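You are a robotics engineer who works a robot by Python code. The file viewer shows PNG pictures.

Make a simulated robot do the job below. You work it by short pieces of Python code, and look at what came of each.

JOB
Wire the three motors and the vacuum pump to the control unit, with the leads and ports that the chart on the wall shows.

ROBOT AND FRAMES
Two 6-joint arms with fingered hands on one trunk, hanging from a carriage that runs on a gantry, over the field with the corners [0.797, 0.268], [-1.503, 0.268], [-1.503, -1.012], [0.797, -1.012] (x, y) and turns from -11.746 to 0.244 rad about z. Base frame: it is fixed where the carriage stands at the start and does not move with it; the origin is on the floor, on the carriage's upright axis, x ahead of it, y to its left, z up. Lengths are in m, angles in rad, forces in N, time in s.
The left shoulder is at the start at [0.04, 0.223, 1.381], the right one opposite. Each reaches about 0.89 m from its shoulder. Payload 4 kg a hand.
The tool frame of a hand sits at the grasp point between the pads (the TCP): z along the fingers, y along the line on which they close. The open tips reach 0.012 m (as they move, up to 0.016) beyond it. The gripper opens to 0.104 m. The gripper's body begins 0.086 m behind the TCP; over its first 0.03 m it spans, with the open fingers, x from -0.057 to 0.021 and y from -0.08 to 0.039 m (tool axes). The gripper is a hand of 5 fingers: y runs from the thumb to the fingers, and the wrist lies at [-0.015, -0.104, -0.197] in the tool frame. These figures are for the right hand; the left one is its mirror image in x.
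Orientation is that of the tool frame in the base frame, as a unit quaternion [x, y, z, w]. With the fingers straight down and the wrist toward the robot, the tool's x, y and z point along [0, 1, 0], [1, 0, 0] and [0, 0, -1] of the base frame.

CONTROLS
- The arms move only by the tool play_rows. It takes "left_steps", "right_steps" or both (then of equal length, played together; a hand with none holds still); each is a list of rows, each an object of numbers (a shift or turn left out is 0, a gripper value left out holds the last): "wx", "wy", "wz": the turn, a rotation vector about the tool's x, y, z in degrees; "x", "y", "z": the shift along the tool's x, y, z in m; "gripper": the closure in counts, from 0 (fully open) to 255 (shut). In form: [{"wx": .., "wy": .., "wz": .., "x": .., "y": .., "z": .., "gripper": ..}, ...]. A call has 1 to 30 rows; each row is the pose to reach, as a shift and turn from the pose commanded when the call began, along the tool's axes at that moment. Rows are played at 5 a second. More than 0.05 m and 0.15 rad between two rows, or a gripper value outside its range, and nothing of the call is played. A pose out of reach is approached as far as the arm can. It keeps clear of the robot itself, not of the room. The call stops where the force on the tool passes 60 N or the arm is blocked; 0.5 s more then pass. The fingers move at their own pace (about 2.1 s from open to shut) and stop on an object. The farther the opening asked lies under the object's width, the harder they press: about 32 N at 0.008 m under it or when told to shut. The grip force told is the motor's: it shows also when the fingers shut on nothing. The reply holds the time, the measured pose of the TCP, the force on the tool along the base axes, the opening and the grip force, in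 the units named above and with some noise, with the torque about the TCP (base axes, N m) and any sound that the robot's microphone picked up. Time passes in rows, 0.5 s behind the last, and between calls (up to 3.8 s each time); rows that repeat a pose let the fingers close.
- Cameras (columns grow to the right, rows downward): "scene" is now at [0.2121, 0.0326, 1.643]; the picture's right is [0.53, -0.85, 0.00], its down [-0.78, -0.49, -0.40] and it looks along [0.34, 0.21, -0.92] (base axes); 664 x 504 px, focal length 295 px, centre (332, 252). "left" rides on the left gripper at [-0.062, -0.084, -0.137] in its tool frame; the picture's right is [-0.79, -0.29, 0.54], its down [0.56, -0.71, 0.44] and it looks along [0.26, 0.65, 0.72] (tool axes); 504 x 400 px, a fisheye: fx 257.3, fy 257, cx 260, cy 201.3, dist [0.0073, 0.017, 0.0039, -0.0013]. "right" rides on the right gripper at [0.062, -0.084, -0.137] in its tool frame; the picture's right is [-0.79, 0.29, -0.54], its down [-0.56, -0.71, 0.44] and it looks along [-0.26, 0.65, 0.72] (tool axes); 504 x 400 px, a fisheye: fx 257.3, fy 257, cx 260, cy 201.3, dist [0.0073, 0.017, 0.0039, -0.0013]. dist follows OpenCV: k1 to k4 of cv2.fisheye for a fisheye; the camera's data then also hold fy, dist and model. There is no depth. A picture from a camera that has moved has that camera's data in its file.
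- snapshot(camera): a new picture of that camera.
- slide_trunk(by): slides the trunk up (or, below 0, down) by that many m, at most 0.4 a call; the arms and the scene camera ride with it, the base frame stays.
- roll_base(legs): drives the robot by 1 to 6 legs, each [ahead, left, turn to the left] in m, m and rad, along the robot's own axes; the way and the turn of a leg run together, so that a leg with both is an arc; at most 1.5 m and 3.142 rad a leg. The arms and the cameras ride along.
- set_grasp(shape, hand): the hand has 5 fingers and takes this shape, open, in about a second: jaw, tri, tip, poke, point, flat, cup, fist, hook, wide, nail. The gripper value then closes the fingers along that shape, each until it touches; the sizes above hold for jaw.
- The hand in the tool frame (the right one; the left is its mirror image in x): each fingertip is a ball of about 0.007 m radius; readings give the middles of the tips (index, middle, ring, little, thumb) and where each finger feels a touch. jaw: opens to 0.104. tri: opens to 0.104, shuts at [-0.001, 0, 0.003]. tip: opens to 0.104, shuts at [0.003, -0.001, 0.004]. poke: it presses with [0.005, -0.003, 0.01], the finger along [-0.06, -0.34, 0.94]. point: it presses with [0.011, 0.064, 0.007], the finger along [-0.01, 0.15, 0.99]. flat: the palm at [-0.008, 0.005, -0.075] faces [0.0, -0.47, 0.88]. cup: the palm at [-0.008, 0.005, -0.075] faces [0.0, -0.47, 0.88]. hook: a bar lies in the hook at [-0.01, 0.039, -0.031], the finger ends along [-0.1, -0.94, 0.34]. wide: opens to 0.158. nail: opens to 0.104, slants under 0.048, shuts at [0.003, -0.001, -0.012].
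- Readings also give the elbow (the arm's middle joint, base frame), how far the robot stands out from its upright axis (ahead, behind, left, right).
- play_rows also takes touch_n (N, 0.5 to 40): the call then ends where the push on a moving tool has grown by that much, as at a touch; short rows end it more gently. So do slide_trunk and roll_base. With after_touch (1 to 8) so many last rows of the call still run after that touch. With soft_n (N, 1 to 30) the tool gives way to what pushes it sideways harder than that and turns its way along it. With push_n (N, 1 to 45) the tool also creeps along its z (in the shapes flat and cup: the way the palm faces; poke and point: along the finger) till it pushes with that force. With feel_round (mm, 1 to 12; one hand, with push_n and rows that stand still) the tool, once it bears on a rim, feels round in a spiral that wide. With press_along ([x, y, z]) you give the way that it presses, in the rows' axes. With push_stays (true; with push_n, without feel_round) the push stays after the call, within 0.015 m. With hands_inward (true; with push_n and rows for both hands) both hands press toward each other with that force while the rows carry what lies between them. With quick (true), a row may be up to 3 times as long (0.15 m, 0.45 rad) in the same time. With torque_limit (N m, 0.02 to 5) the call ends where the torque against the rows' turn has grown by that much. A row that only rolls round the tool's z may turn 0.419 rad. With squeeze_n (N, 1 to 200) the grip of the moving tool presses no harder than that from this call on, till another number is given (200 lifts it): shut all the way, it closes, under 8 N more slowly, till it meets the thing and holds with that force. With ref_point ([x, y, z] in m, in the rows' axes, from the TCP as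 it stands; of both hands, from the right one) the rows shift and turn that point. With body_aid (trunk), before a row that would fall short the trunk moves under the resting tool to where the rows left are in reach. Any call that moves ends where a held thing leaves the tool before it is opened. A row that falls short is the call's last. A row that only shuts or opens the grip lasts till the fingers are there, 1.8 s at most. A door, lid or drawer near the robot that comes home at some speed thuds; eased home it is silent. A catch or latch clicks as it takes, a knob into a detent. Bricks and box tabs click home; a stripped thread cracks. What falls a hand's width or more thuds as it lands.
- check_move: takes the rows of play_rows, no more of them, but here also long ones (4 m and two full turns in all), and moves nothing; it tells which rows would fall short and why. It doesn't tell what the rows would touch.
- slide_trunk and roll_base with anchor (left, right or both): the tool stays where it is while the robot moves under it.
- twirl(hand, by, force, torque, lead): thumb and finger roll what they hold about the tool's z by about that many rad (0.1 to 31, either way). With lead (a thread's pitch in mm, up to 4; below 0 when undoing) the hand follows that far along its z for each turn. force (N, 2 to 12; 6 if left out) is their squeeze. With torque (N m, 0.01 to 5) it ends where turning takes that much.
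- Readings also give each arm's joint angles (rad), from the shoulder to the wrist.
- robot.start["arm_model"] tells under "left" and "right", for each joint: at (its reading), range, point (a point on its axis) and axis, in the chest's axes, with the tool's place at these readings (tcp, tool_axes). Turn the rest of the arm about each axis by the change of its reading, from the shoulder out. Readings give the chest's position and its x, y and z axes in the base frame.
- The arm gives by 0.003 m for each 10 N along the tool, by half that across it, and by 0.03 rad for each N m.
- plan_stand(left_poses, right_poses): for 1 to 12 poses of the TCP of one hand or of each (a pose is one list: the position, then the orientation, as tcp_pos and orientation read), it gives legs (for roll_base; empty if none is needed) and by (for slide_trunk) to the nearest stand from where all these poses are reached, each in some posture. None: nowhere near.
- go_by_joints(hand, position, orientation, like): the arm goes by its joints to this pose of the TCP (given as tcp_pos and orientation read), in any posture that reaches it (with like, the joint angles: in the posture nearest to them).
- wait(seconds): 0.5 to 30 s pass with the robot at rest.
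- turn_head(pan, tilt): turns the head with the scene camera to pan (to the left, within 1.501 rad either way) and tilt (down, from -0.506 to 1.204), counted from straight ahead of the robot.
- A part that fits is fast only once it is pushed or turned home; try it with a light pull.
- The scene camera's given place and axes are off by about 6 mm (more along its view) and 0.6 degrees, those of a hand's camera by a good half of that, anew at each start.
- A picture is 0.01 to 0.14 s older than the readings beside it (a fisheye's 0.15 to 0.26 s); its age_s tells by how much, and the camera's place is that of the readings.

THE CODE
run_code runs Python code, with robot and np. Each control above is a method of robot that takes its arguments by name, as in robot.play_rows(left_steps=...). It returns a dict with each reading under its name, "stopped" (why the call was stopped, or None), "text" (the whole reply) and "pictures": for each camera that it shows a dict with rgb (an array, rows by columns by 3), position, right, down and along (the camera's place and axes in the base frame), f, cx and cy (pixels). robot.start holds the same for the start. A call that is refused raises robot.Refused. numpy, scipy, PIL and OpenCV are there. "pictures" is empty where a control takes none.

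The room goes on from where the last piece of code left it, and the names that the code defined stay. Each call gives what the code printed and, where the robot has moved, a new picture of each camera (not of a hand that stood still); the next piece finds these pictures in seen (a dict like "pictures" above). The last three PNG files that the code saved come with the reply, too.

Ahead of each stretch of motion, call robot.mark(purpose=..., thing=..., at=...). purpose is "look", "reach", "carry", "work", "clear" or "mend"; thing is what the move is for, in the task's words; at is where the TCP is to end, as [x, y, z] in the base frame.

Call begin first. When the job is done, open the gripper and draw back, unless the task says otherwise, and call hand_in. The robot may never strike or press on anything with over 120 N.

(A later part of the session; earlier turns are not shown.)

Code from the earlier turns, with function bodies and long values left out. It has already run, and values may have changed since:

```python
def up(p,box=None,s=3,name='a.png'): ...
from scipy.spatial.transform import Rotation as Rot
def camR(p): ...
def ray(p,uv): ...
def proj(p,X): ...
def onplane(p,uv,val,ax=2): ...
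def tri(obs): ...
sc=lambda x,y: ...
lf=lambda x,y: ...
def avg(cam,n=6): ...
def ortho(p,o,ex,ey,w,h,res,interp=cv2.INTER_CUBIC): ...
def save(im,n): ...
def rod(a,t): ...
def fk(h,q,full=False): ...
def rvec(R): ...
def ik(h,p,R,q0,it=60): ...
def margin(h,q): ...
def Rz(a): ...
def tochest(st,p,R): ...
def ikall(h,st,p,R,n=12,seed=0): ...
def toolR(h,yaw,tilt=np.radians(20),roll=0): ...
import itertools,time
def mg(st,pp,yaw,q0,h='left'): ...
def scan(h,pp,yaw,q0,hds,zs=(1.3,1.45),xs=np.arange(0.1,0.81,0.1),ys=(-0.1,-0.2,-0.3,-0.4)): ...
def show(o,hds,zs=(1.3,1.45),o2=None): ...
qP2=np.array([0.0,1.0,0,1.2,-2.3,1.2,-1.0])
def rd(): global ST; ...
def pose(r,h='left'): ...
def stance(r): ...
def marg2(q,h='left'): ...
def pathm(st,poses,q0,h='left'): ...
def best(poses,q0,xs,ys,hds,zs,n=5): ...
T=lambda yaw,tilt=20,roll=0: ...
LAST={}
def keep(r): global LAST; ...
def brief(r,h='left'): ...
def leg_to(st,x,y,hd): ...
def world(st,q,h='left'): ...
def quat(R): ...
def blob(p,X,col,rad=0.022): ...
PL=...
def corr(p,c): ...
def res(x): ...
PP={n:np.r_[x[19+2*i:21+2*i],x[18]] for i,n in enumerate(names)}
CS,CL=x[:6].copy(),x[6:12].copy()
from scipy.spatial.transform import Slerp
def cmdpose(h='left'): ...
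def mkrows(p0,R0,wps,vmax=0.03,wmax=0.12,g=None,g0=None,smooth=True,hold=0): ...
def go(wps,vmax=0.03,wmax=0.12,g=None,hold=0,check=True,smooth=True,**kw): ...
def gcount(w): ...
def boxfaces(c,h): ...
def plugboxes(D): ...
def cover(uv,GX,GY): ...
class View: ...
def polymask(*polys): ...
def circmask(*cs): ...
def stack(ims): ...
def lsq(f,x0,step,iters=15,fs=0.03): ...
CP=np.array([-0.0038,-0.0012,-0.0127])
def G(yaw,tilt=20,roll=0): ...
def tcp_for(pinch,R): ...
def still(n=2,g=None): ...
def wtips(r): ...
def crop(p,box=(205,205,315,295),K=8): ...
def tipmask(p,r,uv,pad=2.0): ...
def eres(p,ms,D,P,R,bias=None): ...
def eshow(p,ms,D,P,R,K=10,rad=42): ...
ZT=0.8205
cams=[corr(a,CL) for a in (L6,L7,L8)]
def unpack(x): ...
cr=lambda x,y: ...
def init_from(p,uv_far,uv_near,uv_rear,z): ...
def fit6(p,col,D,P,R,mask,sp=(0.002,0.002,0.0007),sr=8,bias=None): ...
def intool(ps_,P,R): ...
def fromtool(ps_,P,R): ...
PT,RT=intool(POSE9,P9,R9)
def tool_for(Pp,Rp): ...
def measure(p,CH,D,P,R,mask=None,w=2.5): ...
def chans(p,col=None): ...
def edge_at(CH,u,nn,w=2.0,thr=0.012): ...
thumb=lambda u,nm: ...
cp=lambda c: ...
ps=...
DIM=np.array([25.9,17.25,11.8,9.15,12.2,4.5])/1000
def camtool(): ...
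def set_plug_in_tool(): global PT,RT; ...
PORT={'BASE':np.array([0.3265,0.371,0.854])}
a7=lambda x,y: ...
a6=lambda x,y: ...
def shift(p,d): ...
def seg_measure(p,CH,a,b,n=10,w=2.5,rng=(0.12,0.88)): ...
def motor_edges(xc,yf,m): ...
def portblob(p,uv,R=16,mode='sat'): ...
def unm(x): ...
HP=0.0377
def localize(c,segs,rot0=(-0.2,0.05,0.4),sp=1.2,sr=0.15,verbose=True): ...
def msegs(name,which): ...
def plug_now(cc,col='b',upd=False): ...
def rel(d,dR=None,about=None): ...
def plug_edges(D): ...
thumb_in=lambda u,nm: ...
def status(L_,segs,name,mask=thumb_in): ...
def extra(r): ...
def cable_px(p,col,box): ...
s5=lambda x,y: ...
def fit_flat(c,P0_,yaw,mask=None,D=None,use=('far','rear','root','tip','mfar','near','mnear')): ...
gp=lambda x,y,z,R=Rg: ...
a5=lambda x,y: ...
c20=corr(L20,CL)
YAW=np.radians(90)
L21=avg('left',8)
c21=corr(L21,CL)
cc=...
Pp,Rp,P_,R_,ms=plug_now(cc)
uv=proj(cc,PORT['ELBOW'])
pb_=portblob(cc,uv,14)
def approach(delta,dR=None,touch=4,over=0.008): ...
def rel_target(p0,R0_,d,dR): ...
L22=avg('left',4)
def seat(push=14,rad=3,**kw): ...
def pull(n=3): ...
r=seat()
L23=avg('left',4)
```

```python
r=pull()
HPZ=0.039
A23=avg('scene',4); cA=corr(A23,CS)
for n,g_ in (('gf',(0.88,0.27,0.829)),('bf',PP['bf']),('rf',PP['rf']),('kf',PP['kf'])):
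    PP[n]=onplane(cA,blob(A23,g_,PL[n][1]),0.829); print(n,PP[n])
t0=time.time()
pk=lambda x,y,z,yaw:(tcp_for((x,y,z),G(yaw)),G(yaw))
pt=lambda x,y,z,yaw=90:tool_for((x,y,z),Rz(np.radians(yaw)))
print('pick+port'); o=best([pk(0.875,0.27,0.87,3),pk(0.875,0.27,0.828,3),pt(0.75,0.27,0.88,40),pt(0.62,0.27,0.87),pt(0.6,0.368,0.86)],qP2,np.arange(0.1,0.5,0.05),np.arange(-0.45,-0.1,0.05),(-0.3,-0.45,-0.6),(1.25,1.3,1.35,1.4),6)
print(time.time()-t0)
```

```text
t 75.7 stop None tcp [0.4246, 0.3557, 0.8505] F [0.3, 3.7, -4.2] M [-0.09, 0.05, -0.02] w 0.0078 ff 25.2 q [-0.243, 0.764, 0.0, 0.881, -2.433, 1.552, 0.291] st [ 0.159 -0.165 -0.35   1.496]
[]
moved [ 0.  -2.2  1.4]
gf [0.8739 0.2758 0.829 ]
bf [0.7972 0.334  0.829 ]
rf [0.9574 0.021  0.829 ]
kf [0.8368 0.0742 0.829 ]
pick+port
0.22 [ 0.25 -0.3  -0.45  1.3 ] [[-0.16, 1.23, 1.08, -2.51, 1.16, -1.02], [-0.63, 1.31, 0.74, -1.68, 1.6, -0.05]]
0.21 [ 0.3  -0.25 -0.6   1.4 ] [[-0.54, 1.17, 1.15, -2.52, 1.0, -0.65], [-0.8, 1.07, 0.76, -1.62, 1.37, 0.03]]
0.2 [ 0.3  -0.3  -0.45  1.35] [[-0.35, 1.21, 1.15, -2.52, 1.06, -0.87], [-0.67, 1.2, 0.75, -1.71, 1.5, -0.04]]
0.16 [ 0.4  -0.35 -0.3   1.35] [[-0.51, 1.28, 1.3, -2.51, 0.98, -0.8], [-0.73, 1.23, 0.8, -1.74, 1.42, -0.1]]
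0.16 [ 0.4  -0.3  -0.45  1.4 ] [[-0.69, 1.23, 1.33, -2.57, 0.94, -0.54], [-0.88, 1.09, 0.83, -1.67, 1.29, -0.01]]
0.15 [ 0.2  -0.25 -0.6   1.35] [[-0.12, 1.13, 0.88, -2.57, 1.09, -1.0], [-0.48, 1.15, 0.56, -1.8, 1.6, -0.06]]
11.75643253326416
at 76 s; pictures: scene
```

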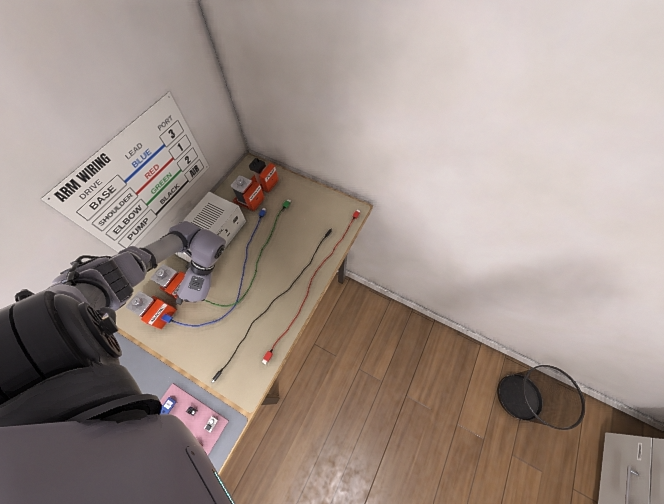

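```python
def release(end=(0.02,-0.05,0.065),turn=0):
    p_a,R_a=cmdpose()
    robot.mark(purpose="clear",thing="lead",at=(p_a+end).tolist())
    rows,poses=mkrows(p_a,R_a,[(p_a+[0,-0.006,0.022],R_a),(p_a+end,Rz(np.radians(turn))@R_a)],vmax=0.02,g=gcount(0.032))
    m,qs=pathm(stance(LAST),poses,np.array(LAST['left_joint angles'])); assert m>-0.2,m
    r=keep(robot.play_rows(left_steps=still(1,gcount(0.032))+rows)); brief(r); extra(r); return r
r=release((0.03,-0.035,0.06),-8)
L24=avg('left',4); up(L24,(200,100,480,380),4,'a.png')
def ride(st0,st1,p,R):
    pc,Rc=tochest(st0,p,R); return Rz(st1[2])@pc+[st1[0],st1[1],st1[3]],Rz(st1[2])@Rc
st1=(0.3,-0.28,-0.5,1.496); st2=(0.3,-0.28,-0.5,1.36); q=np.array(r['left_joint angles'])
W2=ride(stance(r),st1,*pose(r)); print(W2[0])
for W in (W2,pk(0.70,0.22,0.90,60),pk(0.75,0.24,0.90,50),pk(0.78,0.26,0.91,45)):
    print([ (round(pathm(s_,[W],q)[0],2)) for s_ in (st1,(0.3,-0.28,-0.5,1.43),st2)])
print(pathm(st2,[pk(0.75,0.24,0.90,50),pk(0.875,0.275,0.87,3),pk(0.875,0.275,0.828,3),pt(0.75,0.27,0.88,40),pt(0.62,0.27,0.87),pt(0.6,0.368,0.86)],q))
```

```text
t 78.8 stop None tcp [0.4537, 0.3195, 0.9096] F [-0.9, 0.6, 0.4] M [0.01, -0.02, -0.02] w 0.0325 ff 0.0 q [-0.337, 0.841, 0.0, 1.25, -2.409, 1.731, 0.407] st [ 0.159 -0.166 -0.35   1.497]
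[]
[0.6642 0.1554 0.909 ]
[np.float64(0.28), np.float64(0.25), np.float64(0.39)]
[np.float64(0.37), np.float64(0.49), -1]
[np.float64(0.25), np.float64(0.48), np.float64(0.4)]
[np.float64(0.22), np.float64(0.45), np.float64(0.44)]
(np.float64(0.2356059741169414), [array([-0.7504,  1.4313,  0.    ,  1.3955, -1.9884,  1.3627,  0.0507]), array([-0.4554,  1.234 ,  0.    ,  1.1659, -2.4785,  1.0317, -0.7717]), array([-0.304 ,  1.0809,  0.    ,  1.0374, -2.6267,  1.0062, -0.8688]), array([-0.6236,  1.2861,  0.    ,  1.3224, -2.19  ,  1.4854, -0.0796]), array([-0.9092,  1.3093,  0.    ,  1.1741, -1.5061,  1.3966,  0.3502]), array([-0.7991,  1.1975,  0.    ,  0.8083, -1.606 ,  1.4285,  0.0159])])
at 79 s; pictures: scene, left, a.png
```

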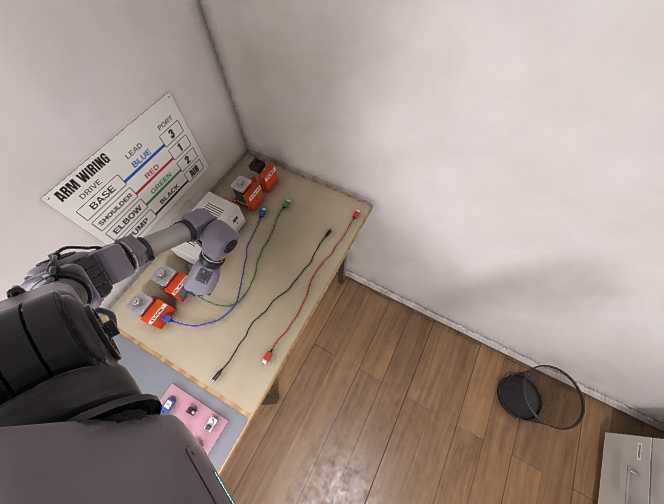

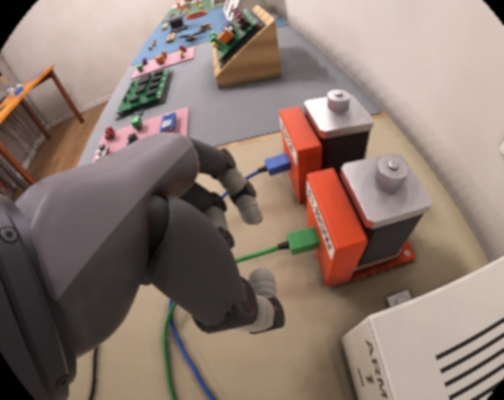

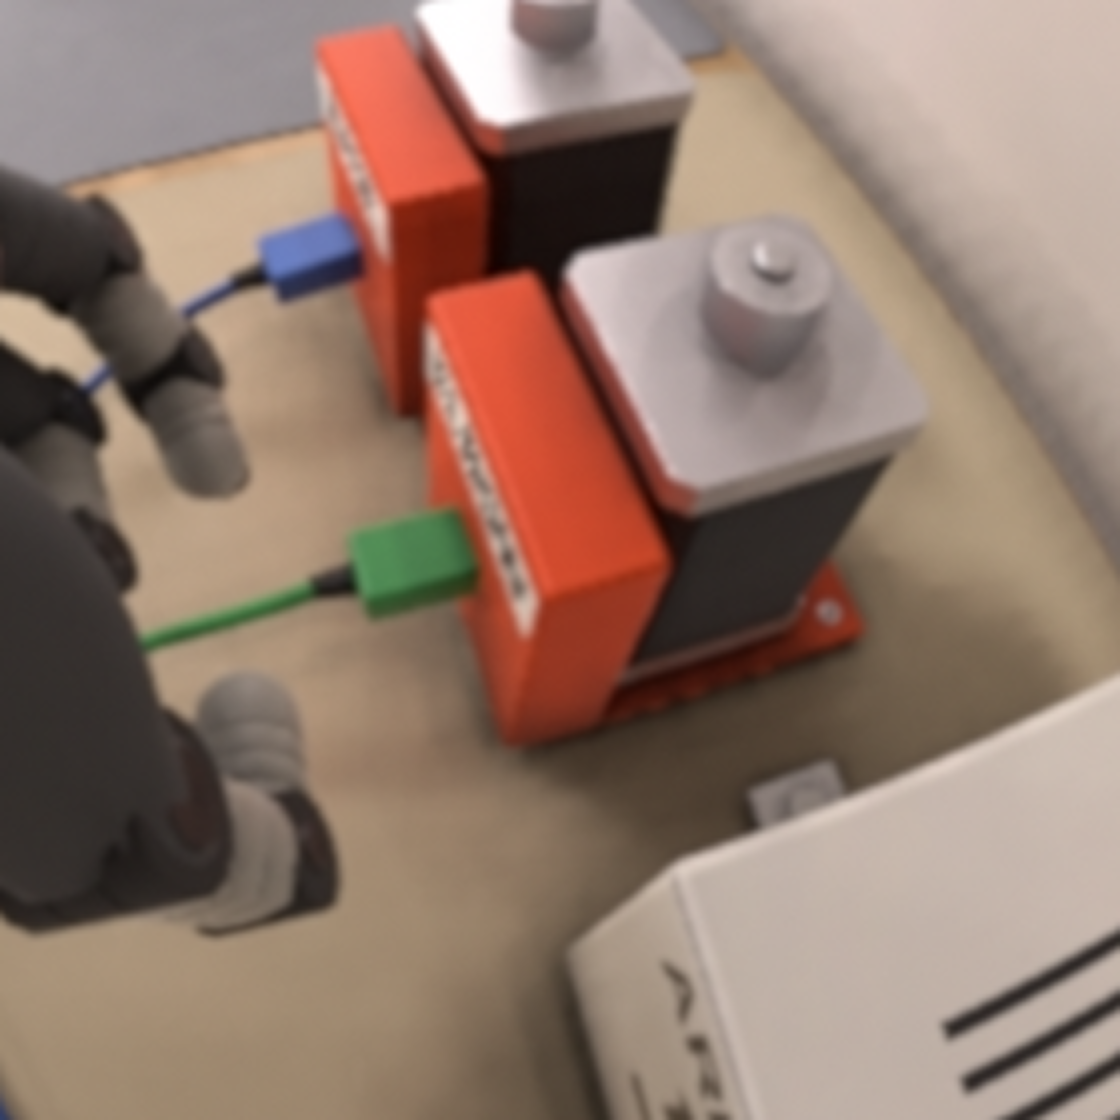

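```python
robot.mark(purpose="reach",thing="green lead, far plug",at=pk(0.875,0.276,0.828,3)[0].tolist())
r=keep(robot.roll_base(legs=[leg_to(stance(LAST),0.3,-0.28,-0.5)])); brief(r)
L25=avg('left',8); POSE25=pose(r); c25=corr(L25,CL)
r=go([pk(0.78,0.25,0.91,45)],g=gcount(0.031))
L26=avg('left',8); POSE26=pose(r); c26=corr(L26,CL)
up(L25,(250,80,504,400),5,'a.png'); up(L26,None,3,'b.png')
```

```text
t 80.5 stop None tcp [0.6617, 0.1567, 0.9097] F [1.1, 0.3, 0.3] M [0.0, 0.02, -0.01] w 0.0325 ff 0.1 q [-0.335, 0.841, 0.0, 1.25, -2.409, 1.733, 0.407] st [ 0.299 -0.279 -0.498  1.498]
t 82.4 stop None tcp [0.7816, 0.2509, 0.8967] F [0.5, -0.6, -0.1] M [0.0, -0.01, 0.01] w 0.0317 ff 0.1 q [-0.162, 0.894, 0.0, 0.93, -2.669, 1.398, -0.367] st [ 0.299 -0.279 -0.498  1.498]
at 82 s; pictures: scene, right, left, a.png, b.png
```

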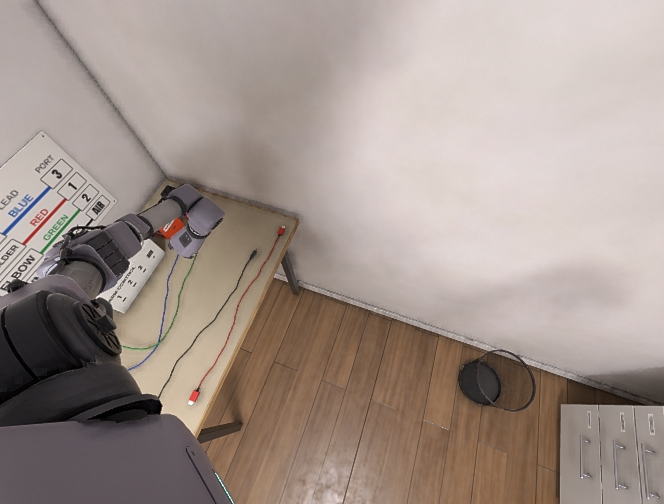

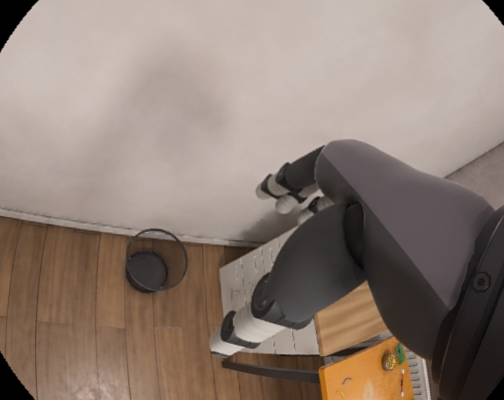

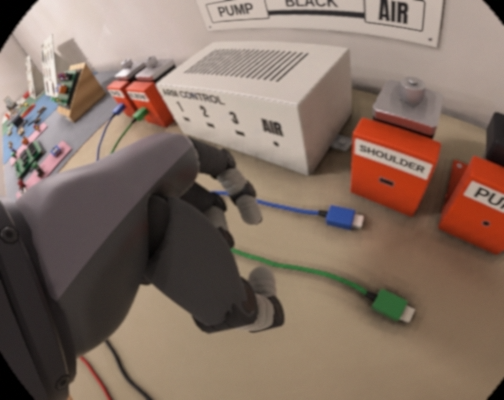

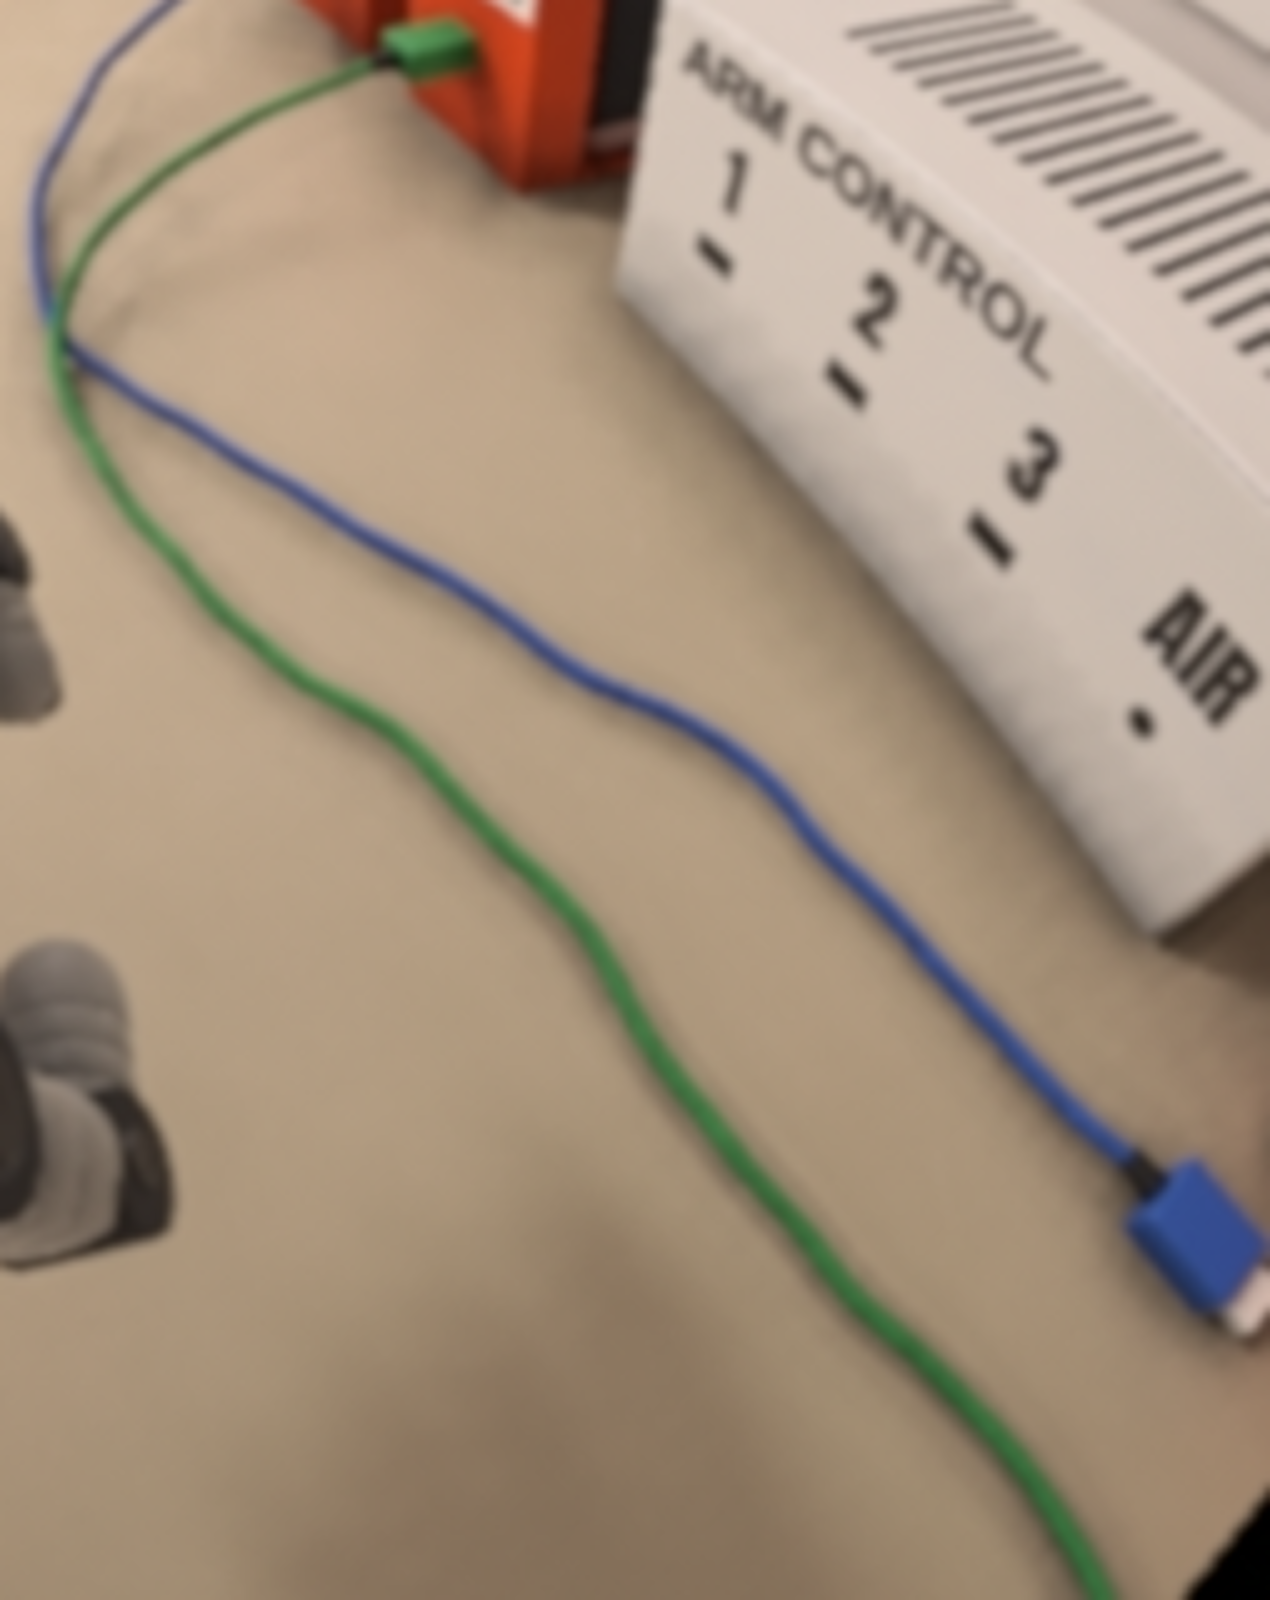

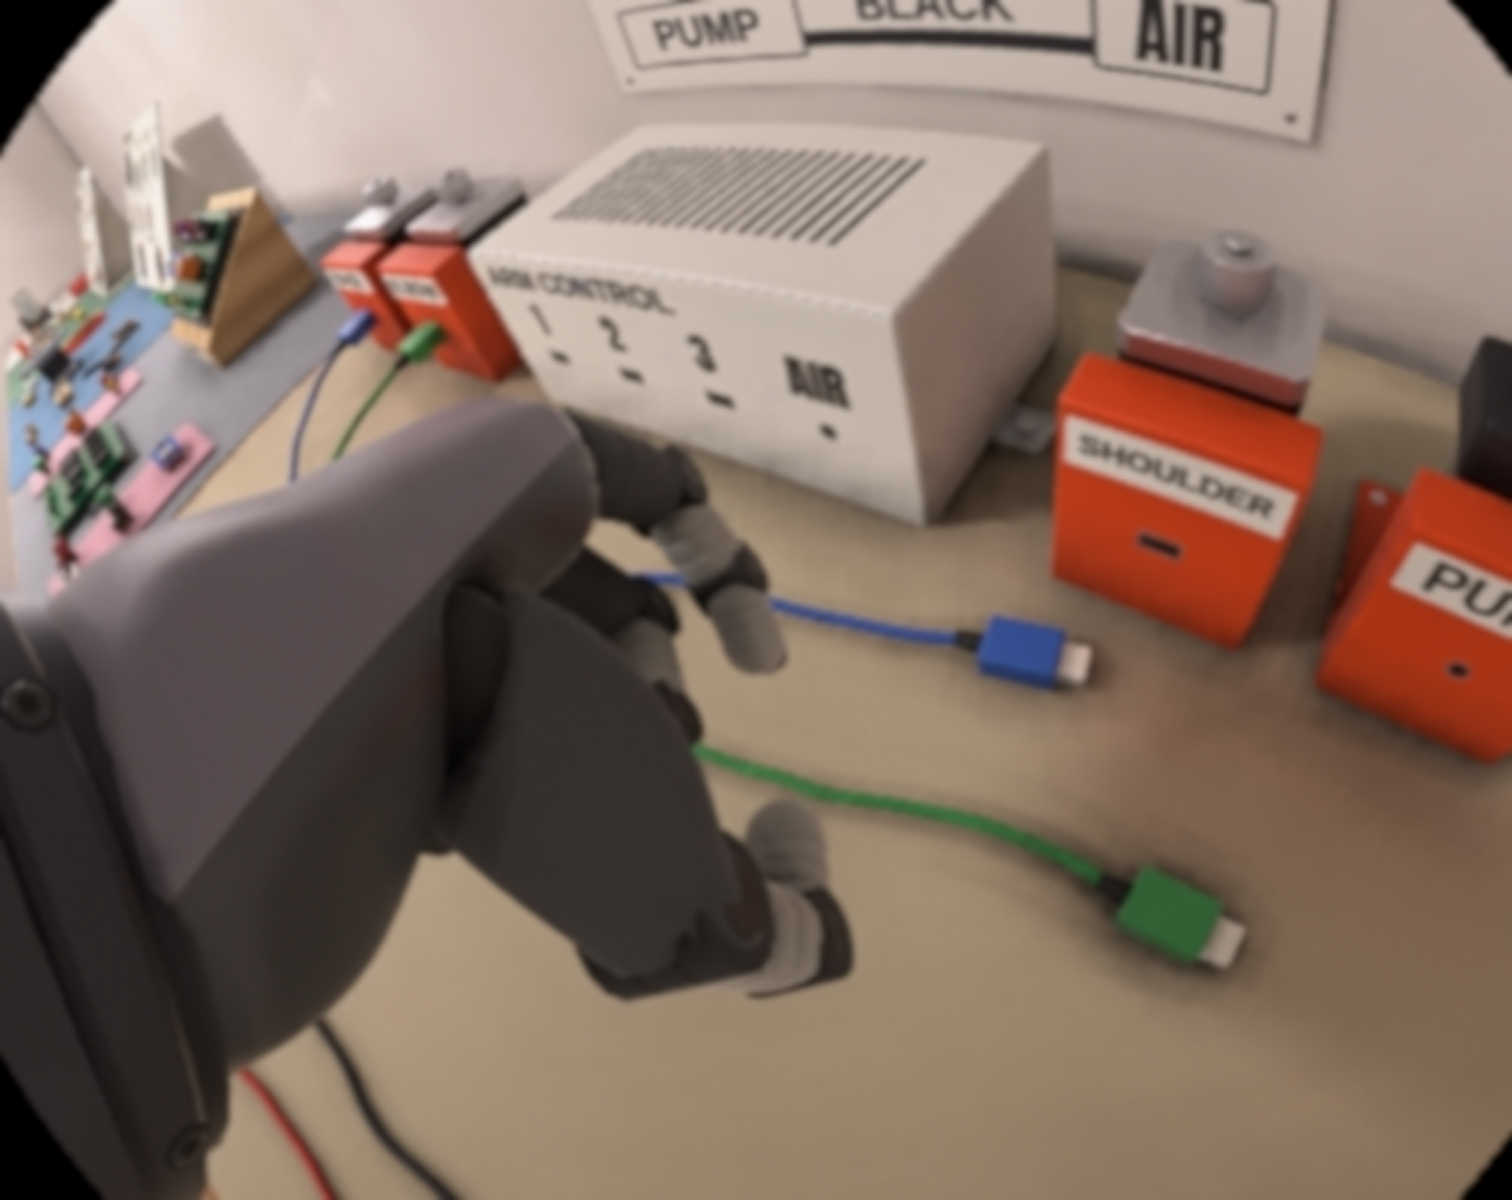

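```python
k3=lambda x,y:np.array([(x+.5)/3-.5,(y+.5)/3-.5]); k5=lambda x,y:np.array([(x+.5)/5-.5+250,(y+.5)/5-.5+80])
for nm,c_,uv in (('U BL25',c25,k5(616,290)),('U BR25',c25,k5(1152,938)),('U BR26',c26,k3(926,524)),('S BL',c26,k3(1054,577)),('S BR',c26,k3(1240,647)),('P BL',c26,k3(1318,686)),('P BR',c26,k3(1490,762)),('E BR25',c25,k5(524,194)),('E BR26',c26,k3(497,380))):
    print(nm,onplane(c_,uv,ZT))
PB={}
for nm,a,b in (('1',(714,256),(559,357)),('2',(845,386),(631,375)),('3',(990,542),(720,400)),('AIR',(1141,722),(827,431))):
    u1=portblob(c25,k5(*a),12,'lum')[0]; u2=portblob(c26,k3(*b),12,'lum')[0]; PB[nm]=(u1,u2)
    print(nm,tri([(c25,u1),(c26,u2)]),onplane(c25,u1,ZT+HP),onplane(c26,u2,ZT+HP),onplane(c25,u1,0.368,1),onplane(c26,u2,0.368,1))
for nm,b in (('SH',(1159,545)),('PUMP',(1457,669))):
    u=portblob(c26,k3(*b),14)[0]; PB[nm]=u; print(nm,onplane(c26,u,ZT+HP),onplane(c26,u,0.368,1))
def topface(c,corners,z=None):
    """corners: rear-left, front-left, front-right, rear-right of the body's top"""
    z=ZT+DIM[2] if z is None else z; X=np.array([onplane(c,u,z) for u in corners]); d=(X[1]+X[2]-X[0]-X[3])
    return np.r_[X.mean(0)[:2]+d[:2]/np.linalg.norm(d[:2])*DIM[0]/2,ZT+DIM[2]/2],float(np.degrees(np.arctan2(d[1],d[0]))),np.linalg.norm(d)/2
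up(L26,(315,190,430,335),10,'a.png')
```

```text
U BL25 [0.5122 0.368  0.8205]
U BR25 [0.7407 0.3698 0.8205]
U BR26 [0.7397 0.3727 0.8205]
S BL [0.794  0.3705 0.8205]
S BR [0.8653 0.3723 0.8205]
P BL [0.8961 0.37   0.8205]
P BR [0.9659 0.3701 0.8205]
E BR25 [0.4598 0.3698 0.8205]
E BR26 [0.4548 0.3749 0.8205]
1 (array([0.5422, 0.3734, 0.8551]), [0.89, 0.79]) [0.5463 0.3684 0.8582] [0.5453 0.3724 0.8582] [0.5466 0.368  0.8586] [0.5536 0.368  0.8635]
2 (array([0.5964, 0.3724, 0.8561]), [0.93, 0.83]) [0.5987 0.3686 0.8582] [0.5977 0.3721 0.8582] [0.5991 0.368  0.8587] [0.6042 0.368  0.8631]
3 (array([0.6503, 0.3715, 0.8569]), [0.9, 0.82]) [0.6515 0.3687 0.8582] [0.6507 0.3717 0.8582] [0.6517 0.368  0.8588] [0.6552 0.368  0.8627]
AIR (array([0.7035, 0.371 , 0.8572]), [0.84, 0.78]) [0.704  0.3688 0.8582] [0.7035 0.3713 0.8582] [0.7041 0.368  0.8589] [0.7065 0.368  0.8622]
SH [0.8281 0.3704 0.8582] [0.8284 0.368  0.8611]
PUMP [0.9309 0.3696 0.8582] [0.93   0.368  0.8602]
at 82 s; pictures: a.png
```

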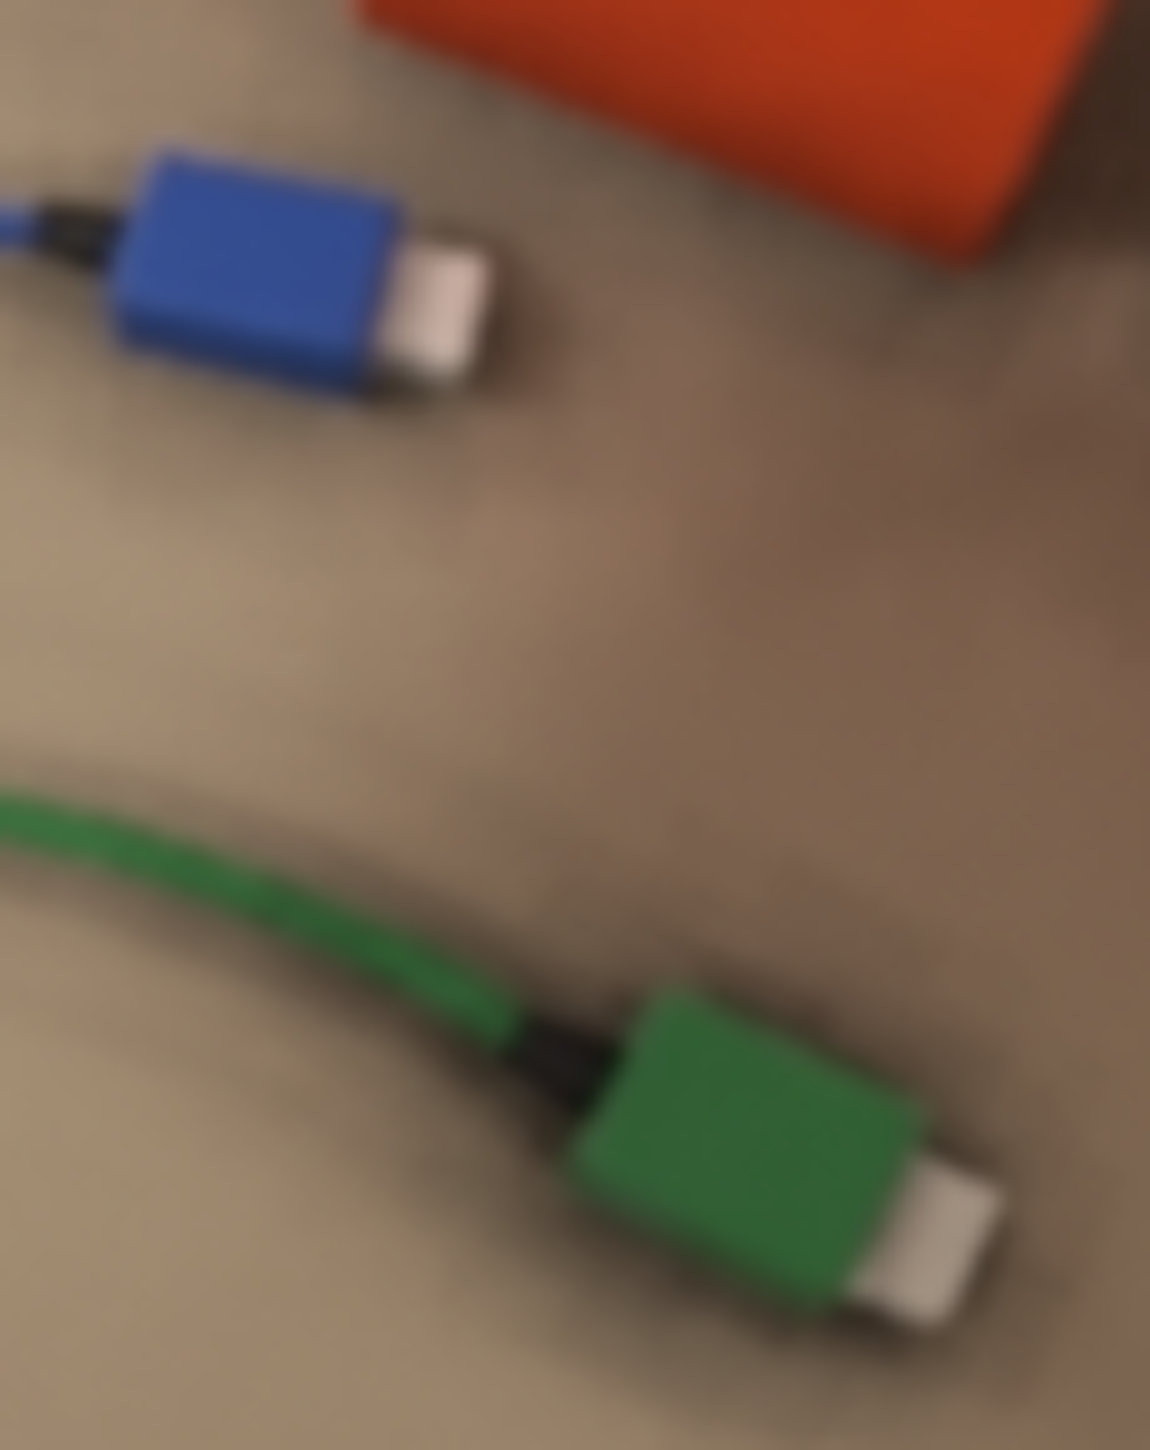

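```python
k10=lambda x,y:np.array([(x+.5)/10-.5+315,(y+.5)/10-.5+190])
BF=topface(c26,[k10(*a) for a in ((163,148),(405,205),(362,352),(110,305))]); GF=topface(c26,[k10(*a) for a in ((670,980),(930,1112),(830,1300),(568,1158))]); print(BF,GF)
for n,x_ in (('1',0.5463),('2',0.5987),('3',0.6513),('AIR',0.7038),('SHOULDER',0.828),('PUMP',0.931)): PORT[n]=np.array([x_,0.3687,ZT+HP])
# reference: where the plug stood in the tool frame when the tips touched down for the blue plug (camera-based)
Pref,Rref=fromtool(camtool(),*intool(cp(cams[0]),*ps[0])); Pref=Pref+Rref@[0.0012,0,0]; print(Pref,(Pref-CP)@Rref)
def pick_pose(P,yaw,dz=0,tilt=20):
    R=G(yaw,tilt); off=Rz(np.radians(yaw))@((Pref-CP)@Rref); pin=np.array([P[0]-off[0],P[1]-off[1],0.828+dz]); return tcp_for(pin,R),R
r=keep(robot.slide_trunk(by=1.36-stance(LAST)[3],anchor='left')); brief(r)
r=go([pick_pose(GF[0],GF[1],0.05),pick_pose(GF[0],GF[1],0.02)],g=gcount(0.031)); wtips(r)
L27=avg('left',6); c27=corr(L27,CL); up(L27,(180,170,360,350),7,'a.png')
```

```text
(array([0.8108, 0.336 , 0.8264]), 12.205874898822696, np.float64(0.0248881901151058)) (array([0.8873, 0.2747, 0.8264]), -2.376176451856918, np.float64(0.025637781877477256))
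[-0.0162 -0.0009 -0.0066] [ 0.0136  0.002  -0.0016]
t 85.1 stop None tcp [0.7825, 0.249, 0.8969] F [0.4, -0.5, -0.4] M [0.04, 0.01, 0.0] w 0.0317 ff 0.1 q [-0.651, 1.412, 0.0, 1.353, -2.065, 1.403, -0.079] st [ 0.301 -0.278 -0.498  1.359]
t 87.6 stop None tcp [0.8736, 0.2745, 0.8351] F [0.3, 0.3, 0.1] M [-0.02, -0.01, 0.01] w 0.0317 ff 0.1 q [-0.443, 1.18, 0.0, 1.14, -2.538, 0.948, -0.846] st [ 0.301 -0.278 -0.498  1.359]
idx [-0.0081, 0.0223, -0.0122] thumb [-0.0007, -0.0229, -0.0131] world [0.8747 0.2978 0.848 ] [0.8722 0.2521 0.849 ] touch None
at 88 s; pictures: scene, right, left, a.png
```

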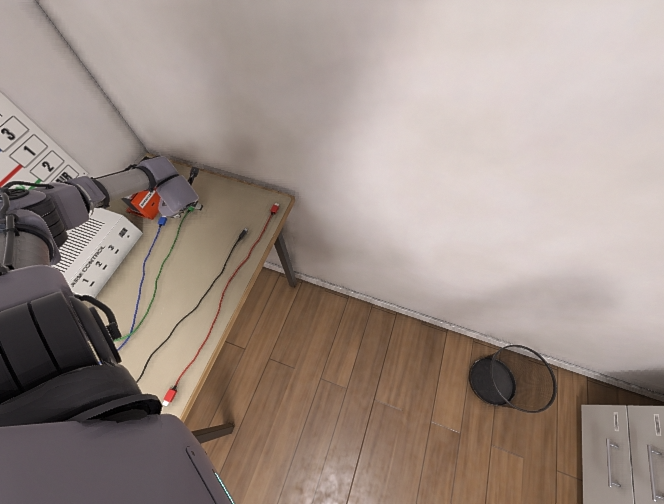

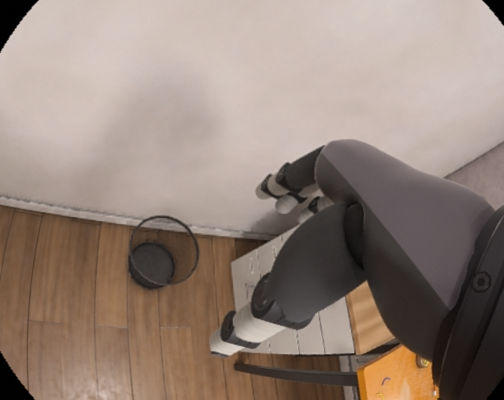

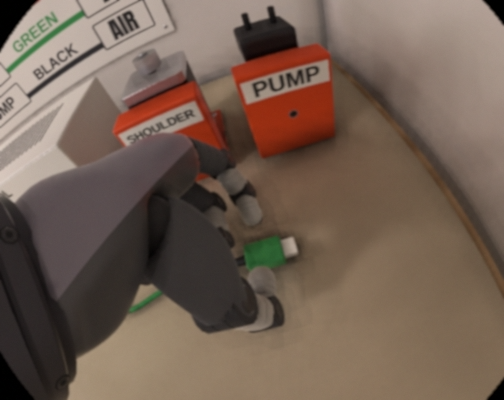

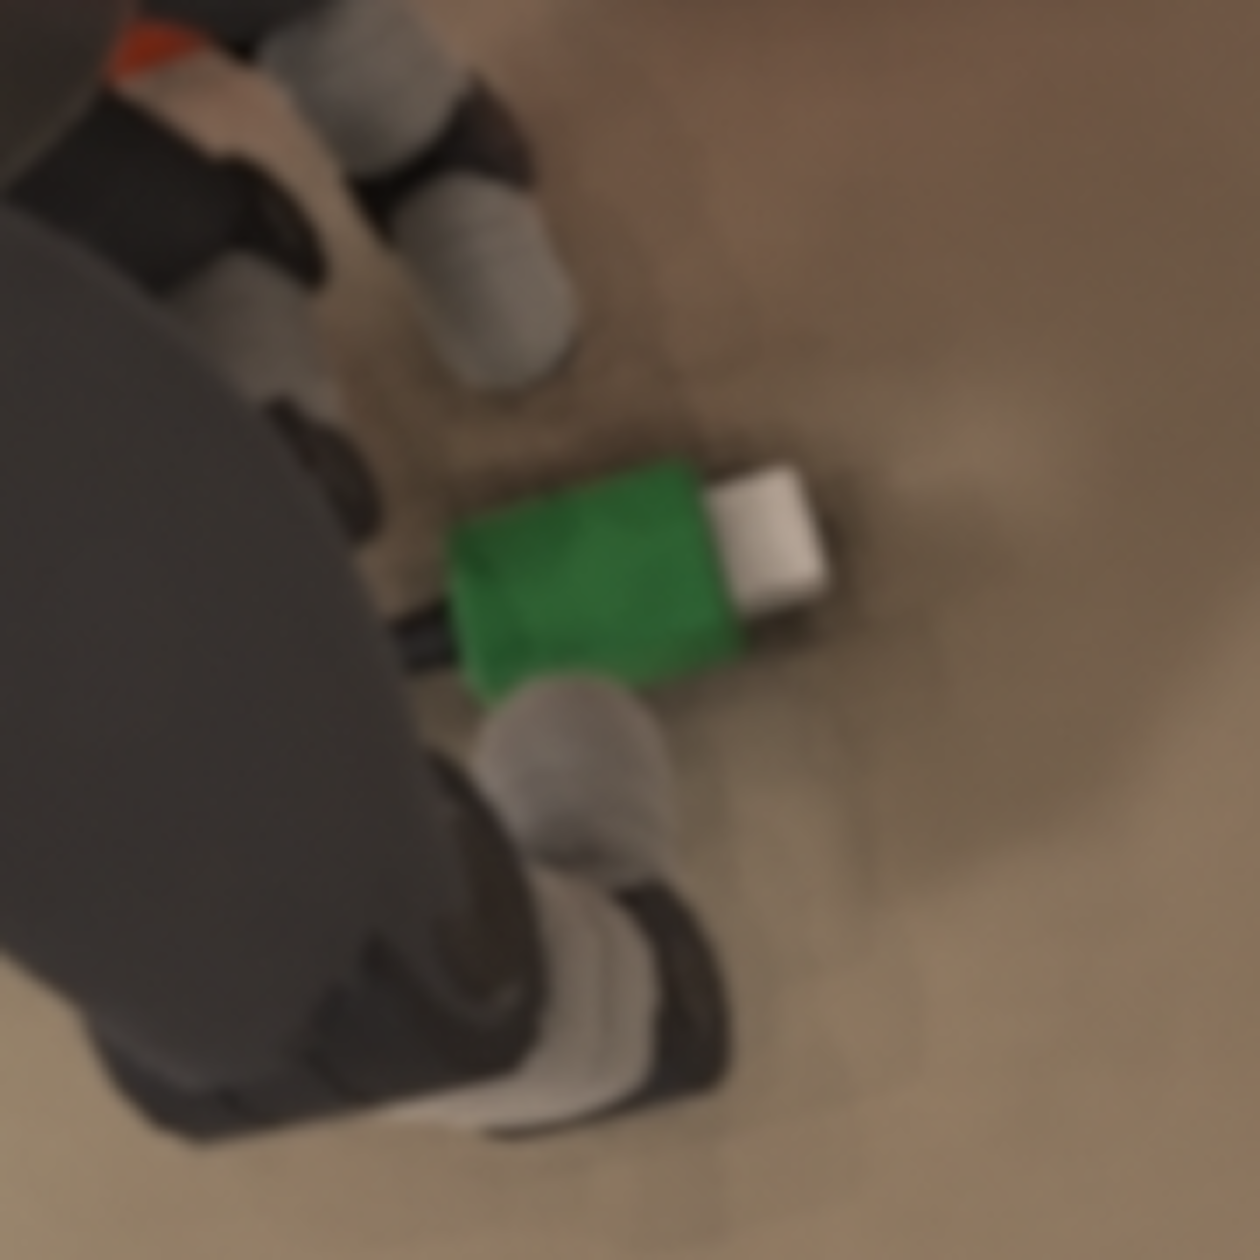

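```python
k7=lambda x,y:np.array([(x+.5)/7-.5+180,(y+.5)/7-.5+170])
def from_tip(c,u1,u2,yaw):
    t=(onplane(c,u1,ZT+0.0082)+onplane(c,u2,ZT+0.0082))/2; return t-Rz(np.radians(yaw))@[DIM[3],0,0]
Pn=from_tip(c27,k7(788,463),k7(827,575),GF[1]); print(Pn,GF[0], np.degrees(np.arctan2(*(onplane(c27,k7(688,458),0.832)-onplane(c27,k7(450,528),0.832))[1::-1])))
def touch_down(P,yaw):
    r=go([pick_pose(P,yaw,0.008),pick_pose(P,yaw,-0.005)],vmax=0.004,smooth=False,touch_n=2.5); wtips(r); return r
def pinch(sq=25):
    p0,R0_=cmdpose()
    r=keep(robot.play_rows(left_steps=still(2,255),squeeze_n=6,push_n=3,press_along=(R0_.T@[0,0,-1.]).tolist())); brief(r)
    r=keep(robot.play_rows(left_steps=still(2,255),squeeze_n=sq)); brief(r); wtips(r); return r
r=touch_down((Pn+GF[0])/2,GF[1])
L28=avg('left',4)
assert r['stopped'] and r['left_tcp_pos'][2]<0.818
r=pinch(); L29=avg('left',6); c29=corr(L29,CL)
PCtab,RCtab=intool(cp(cams[2]),*ps[2])
P_,R_,dx,ms,sd=fit6(c29,None,DIM,*fromtool(cp(c29),PCtab,RCtab),thumb,sp=(0.003,0.002,0.0003)); print(dx,sd,P_,Rot.from_matrix(R_).as_euler('ZYX',degrees=True))
save(np.concatenate([crop(L28),crop(L29)],1),'a.png'); save(eshow(c29,ms,DIM,P_,R_),'b.png')
```

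```text
[0.8845 0.279  0.8287] [0.8873 0.2747 0.8264] -0.8298333720204562
t 89.6 stop stopped in row 7 (left hand): the force on the tool changed by as much as was asked; the commanded pose now lies on the row's line, as far along as the tool got tcp [0.8727, 0.276, 0.8156] F [0.3, 1.3, 1.5] M [0.02, -0.02, -0.03] w 0.0317 ff 0.0 q [-0.38, 1.114, 0.0, 1.079, -2.597, 0.93, -0.89] st [ 0.301 -0.278 -0.498  1.359]
idx [-0.0081, 0.0223, -0.0122] thumb [-0.0007, -0.0229, -0.0131] world [0.8737 0.2993 0.8285] [0.8713 0.2536 0.8295] touch [[-0.0027, 0.0182, -0.0048], None, None, None, None]
t 91.9 stop None tcp [0.8733, 0.2755, 0.8138] F [-0.1, -1.3, 4.5] M [-0.05, -0.04, 0.0] w 0.0135 ff 5.9 q [-0.375, 1.11, 0.0, 1.075, -2.599, 0.93, -0.894] st [ 0.301 -0.278 -0.498  1.359]
t 92.5 stop None tcp [0.8733, 0.2758, 0.8139] F [-0.3, -0.4, 3.0] M [0.04, -0.01, 0.0] w 0.0124 ff 25.0 q [-0.375, 1.11, 0.0, 1.075, -2.599, 0.93, -0.894] st [ 0.301 -0.278 -0.498  1.359]
idx [-0.0064, 0.0106, -0.0123] thumb [-0.0003, -0.0165, -0.0135] world [0.8739 0.2873 0.827 ] [0.8707 0.2597 0.8276] touch [[-0.0028, 0.0071, -0.0075], None, None, None, [-0.0025, -0.012, -0.0087]]
[-1.6019 -0.5797  0.7279 -0.9023 -0.043   0.9246] 1.0583389847860036 [0.8814 0.2735 0.8269] [-4.9305 -0.1514 -1.126 ]
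at 93 s; pictures: scene, left, a.png, b.png
```

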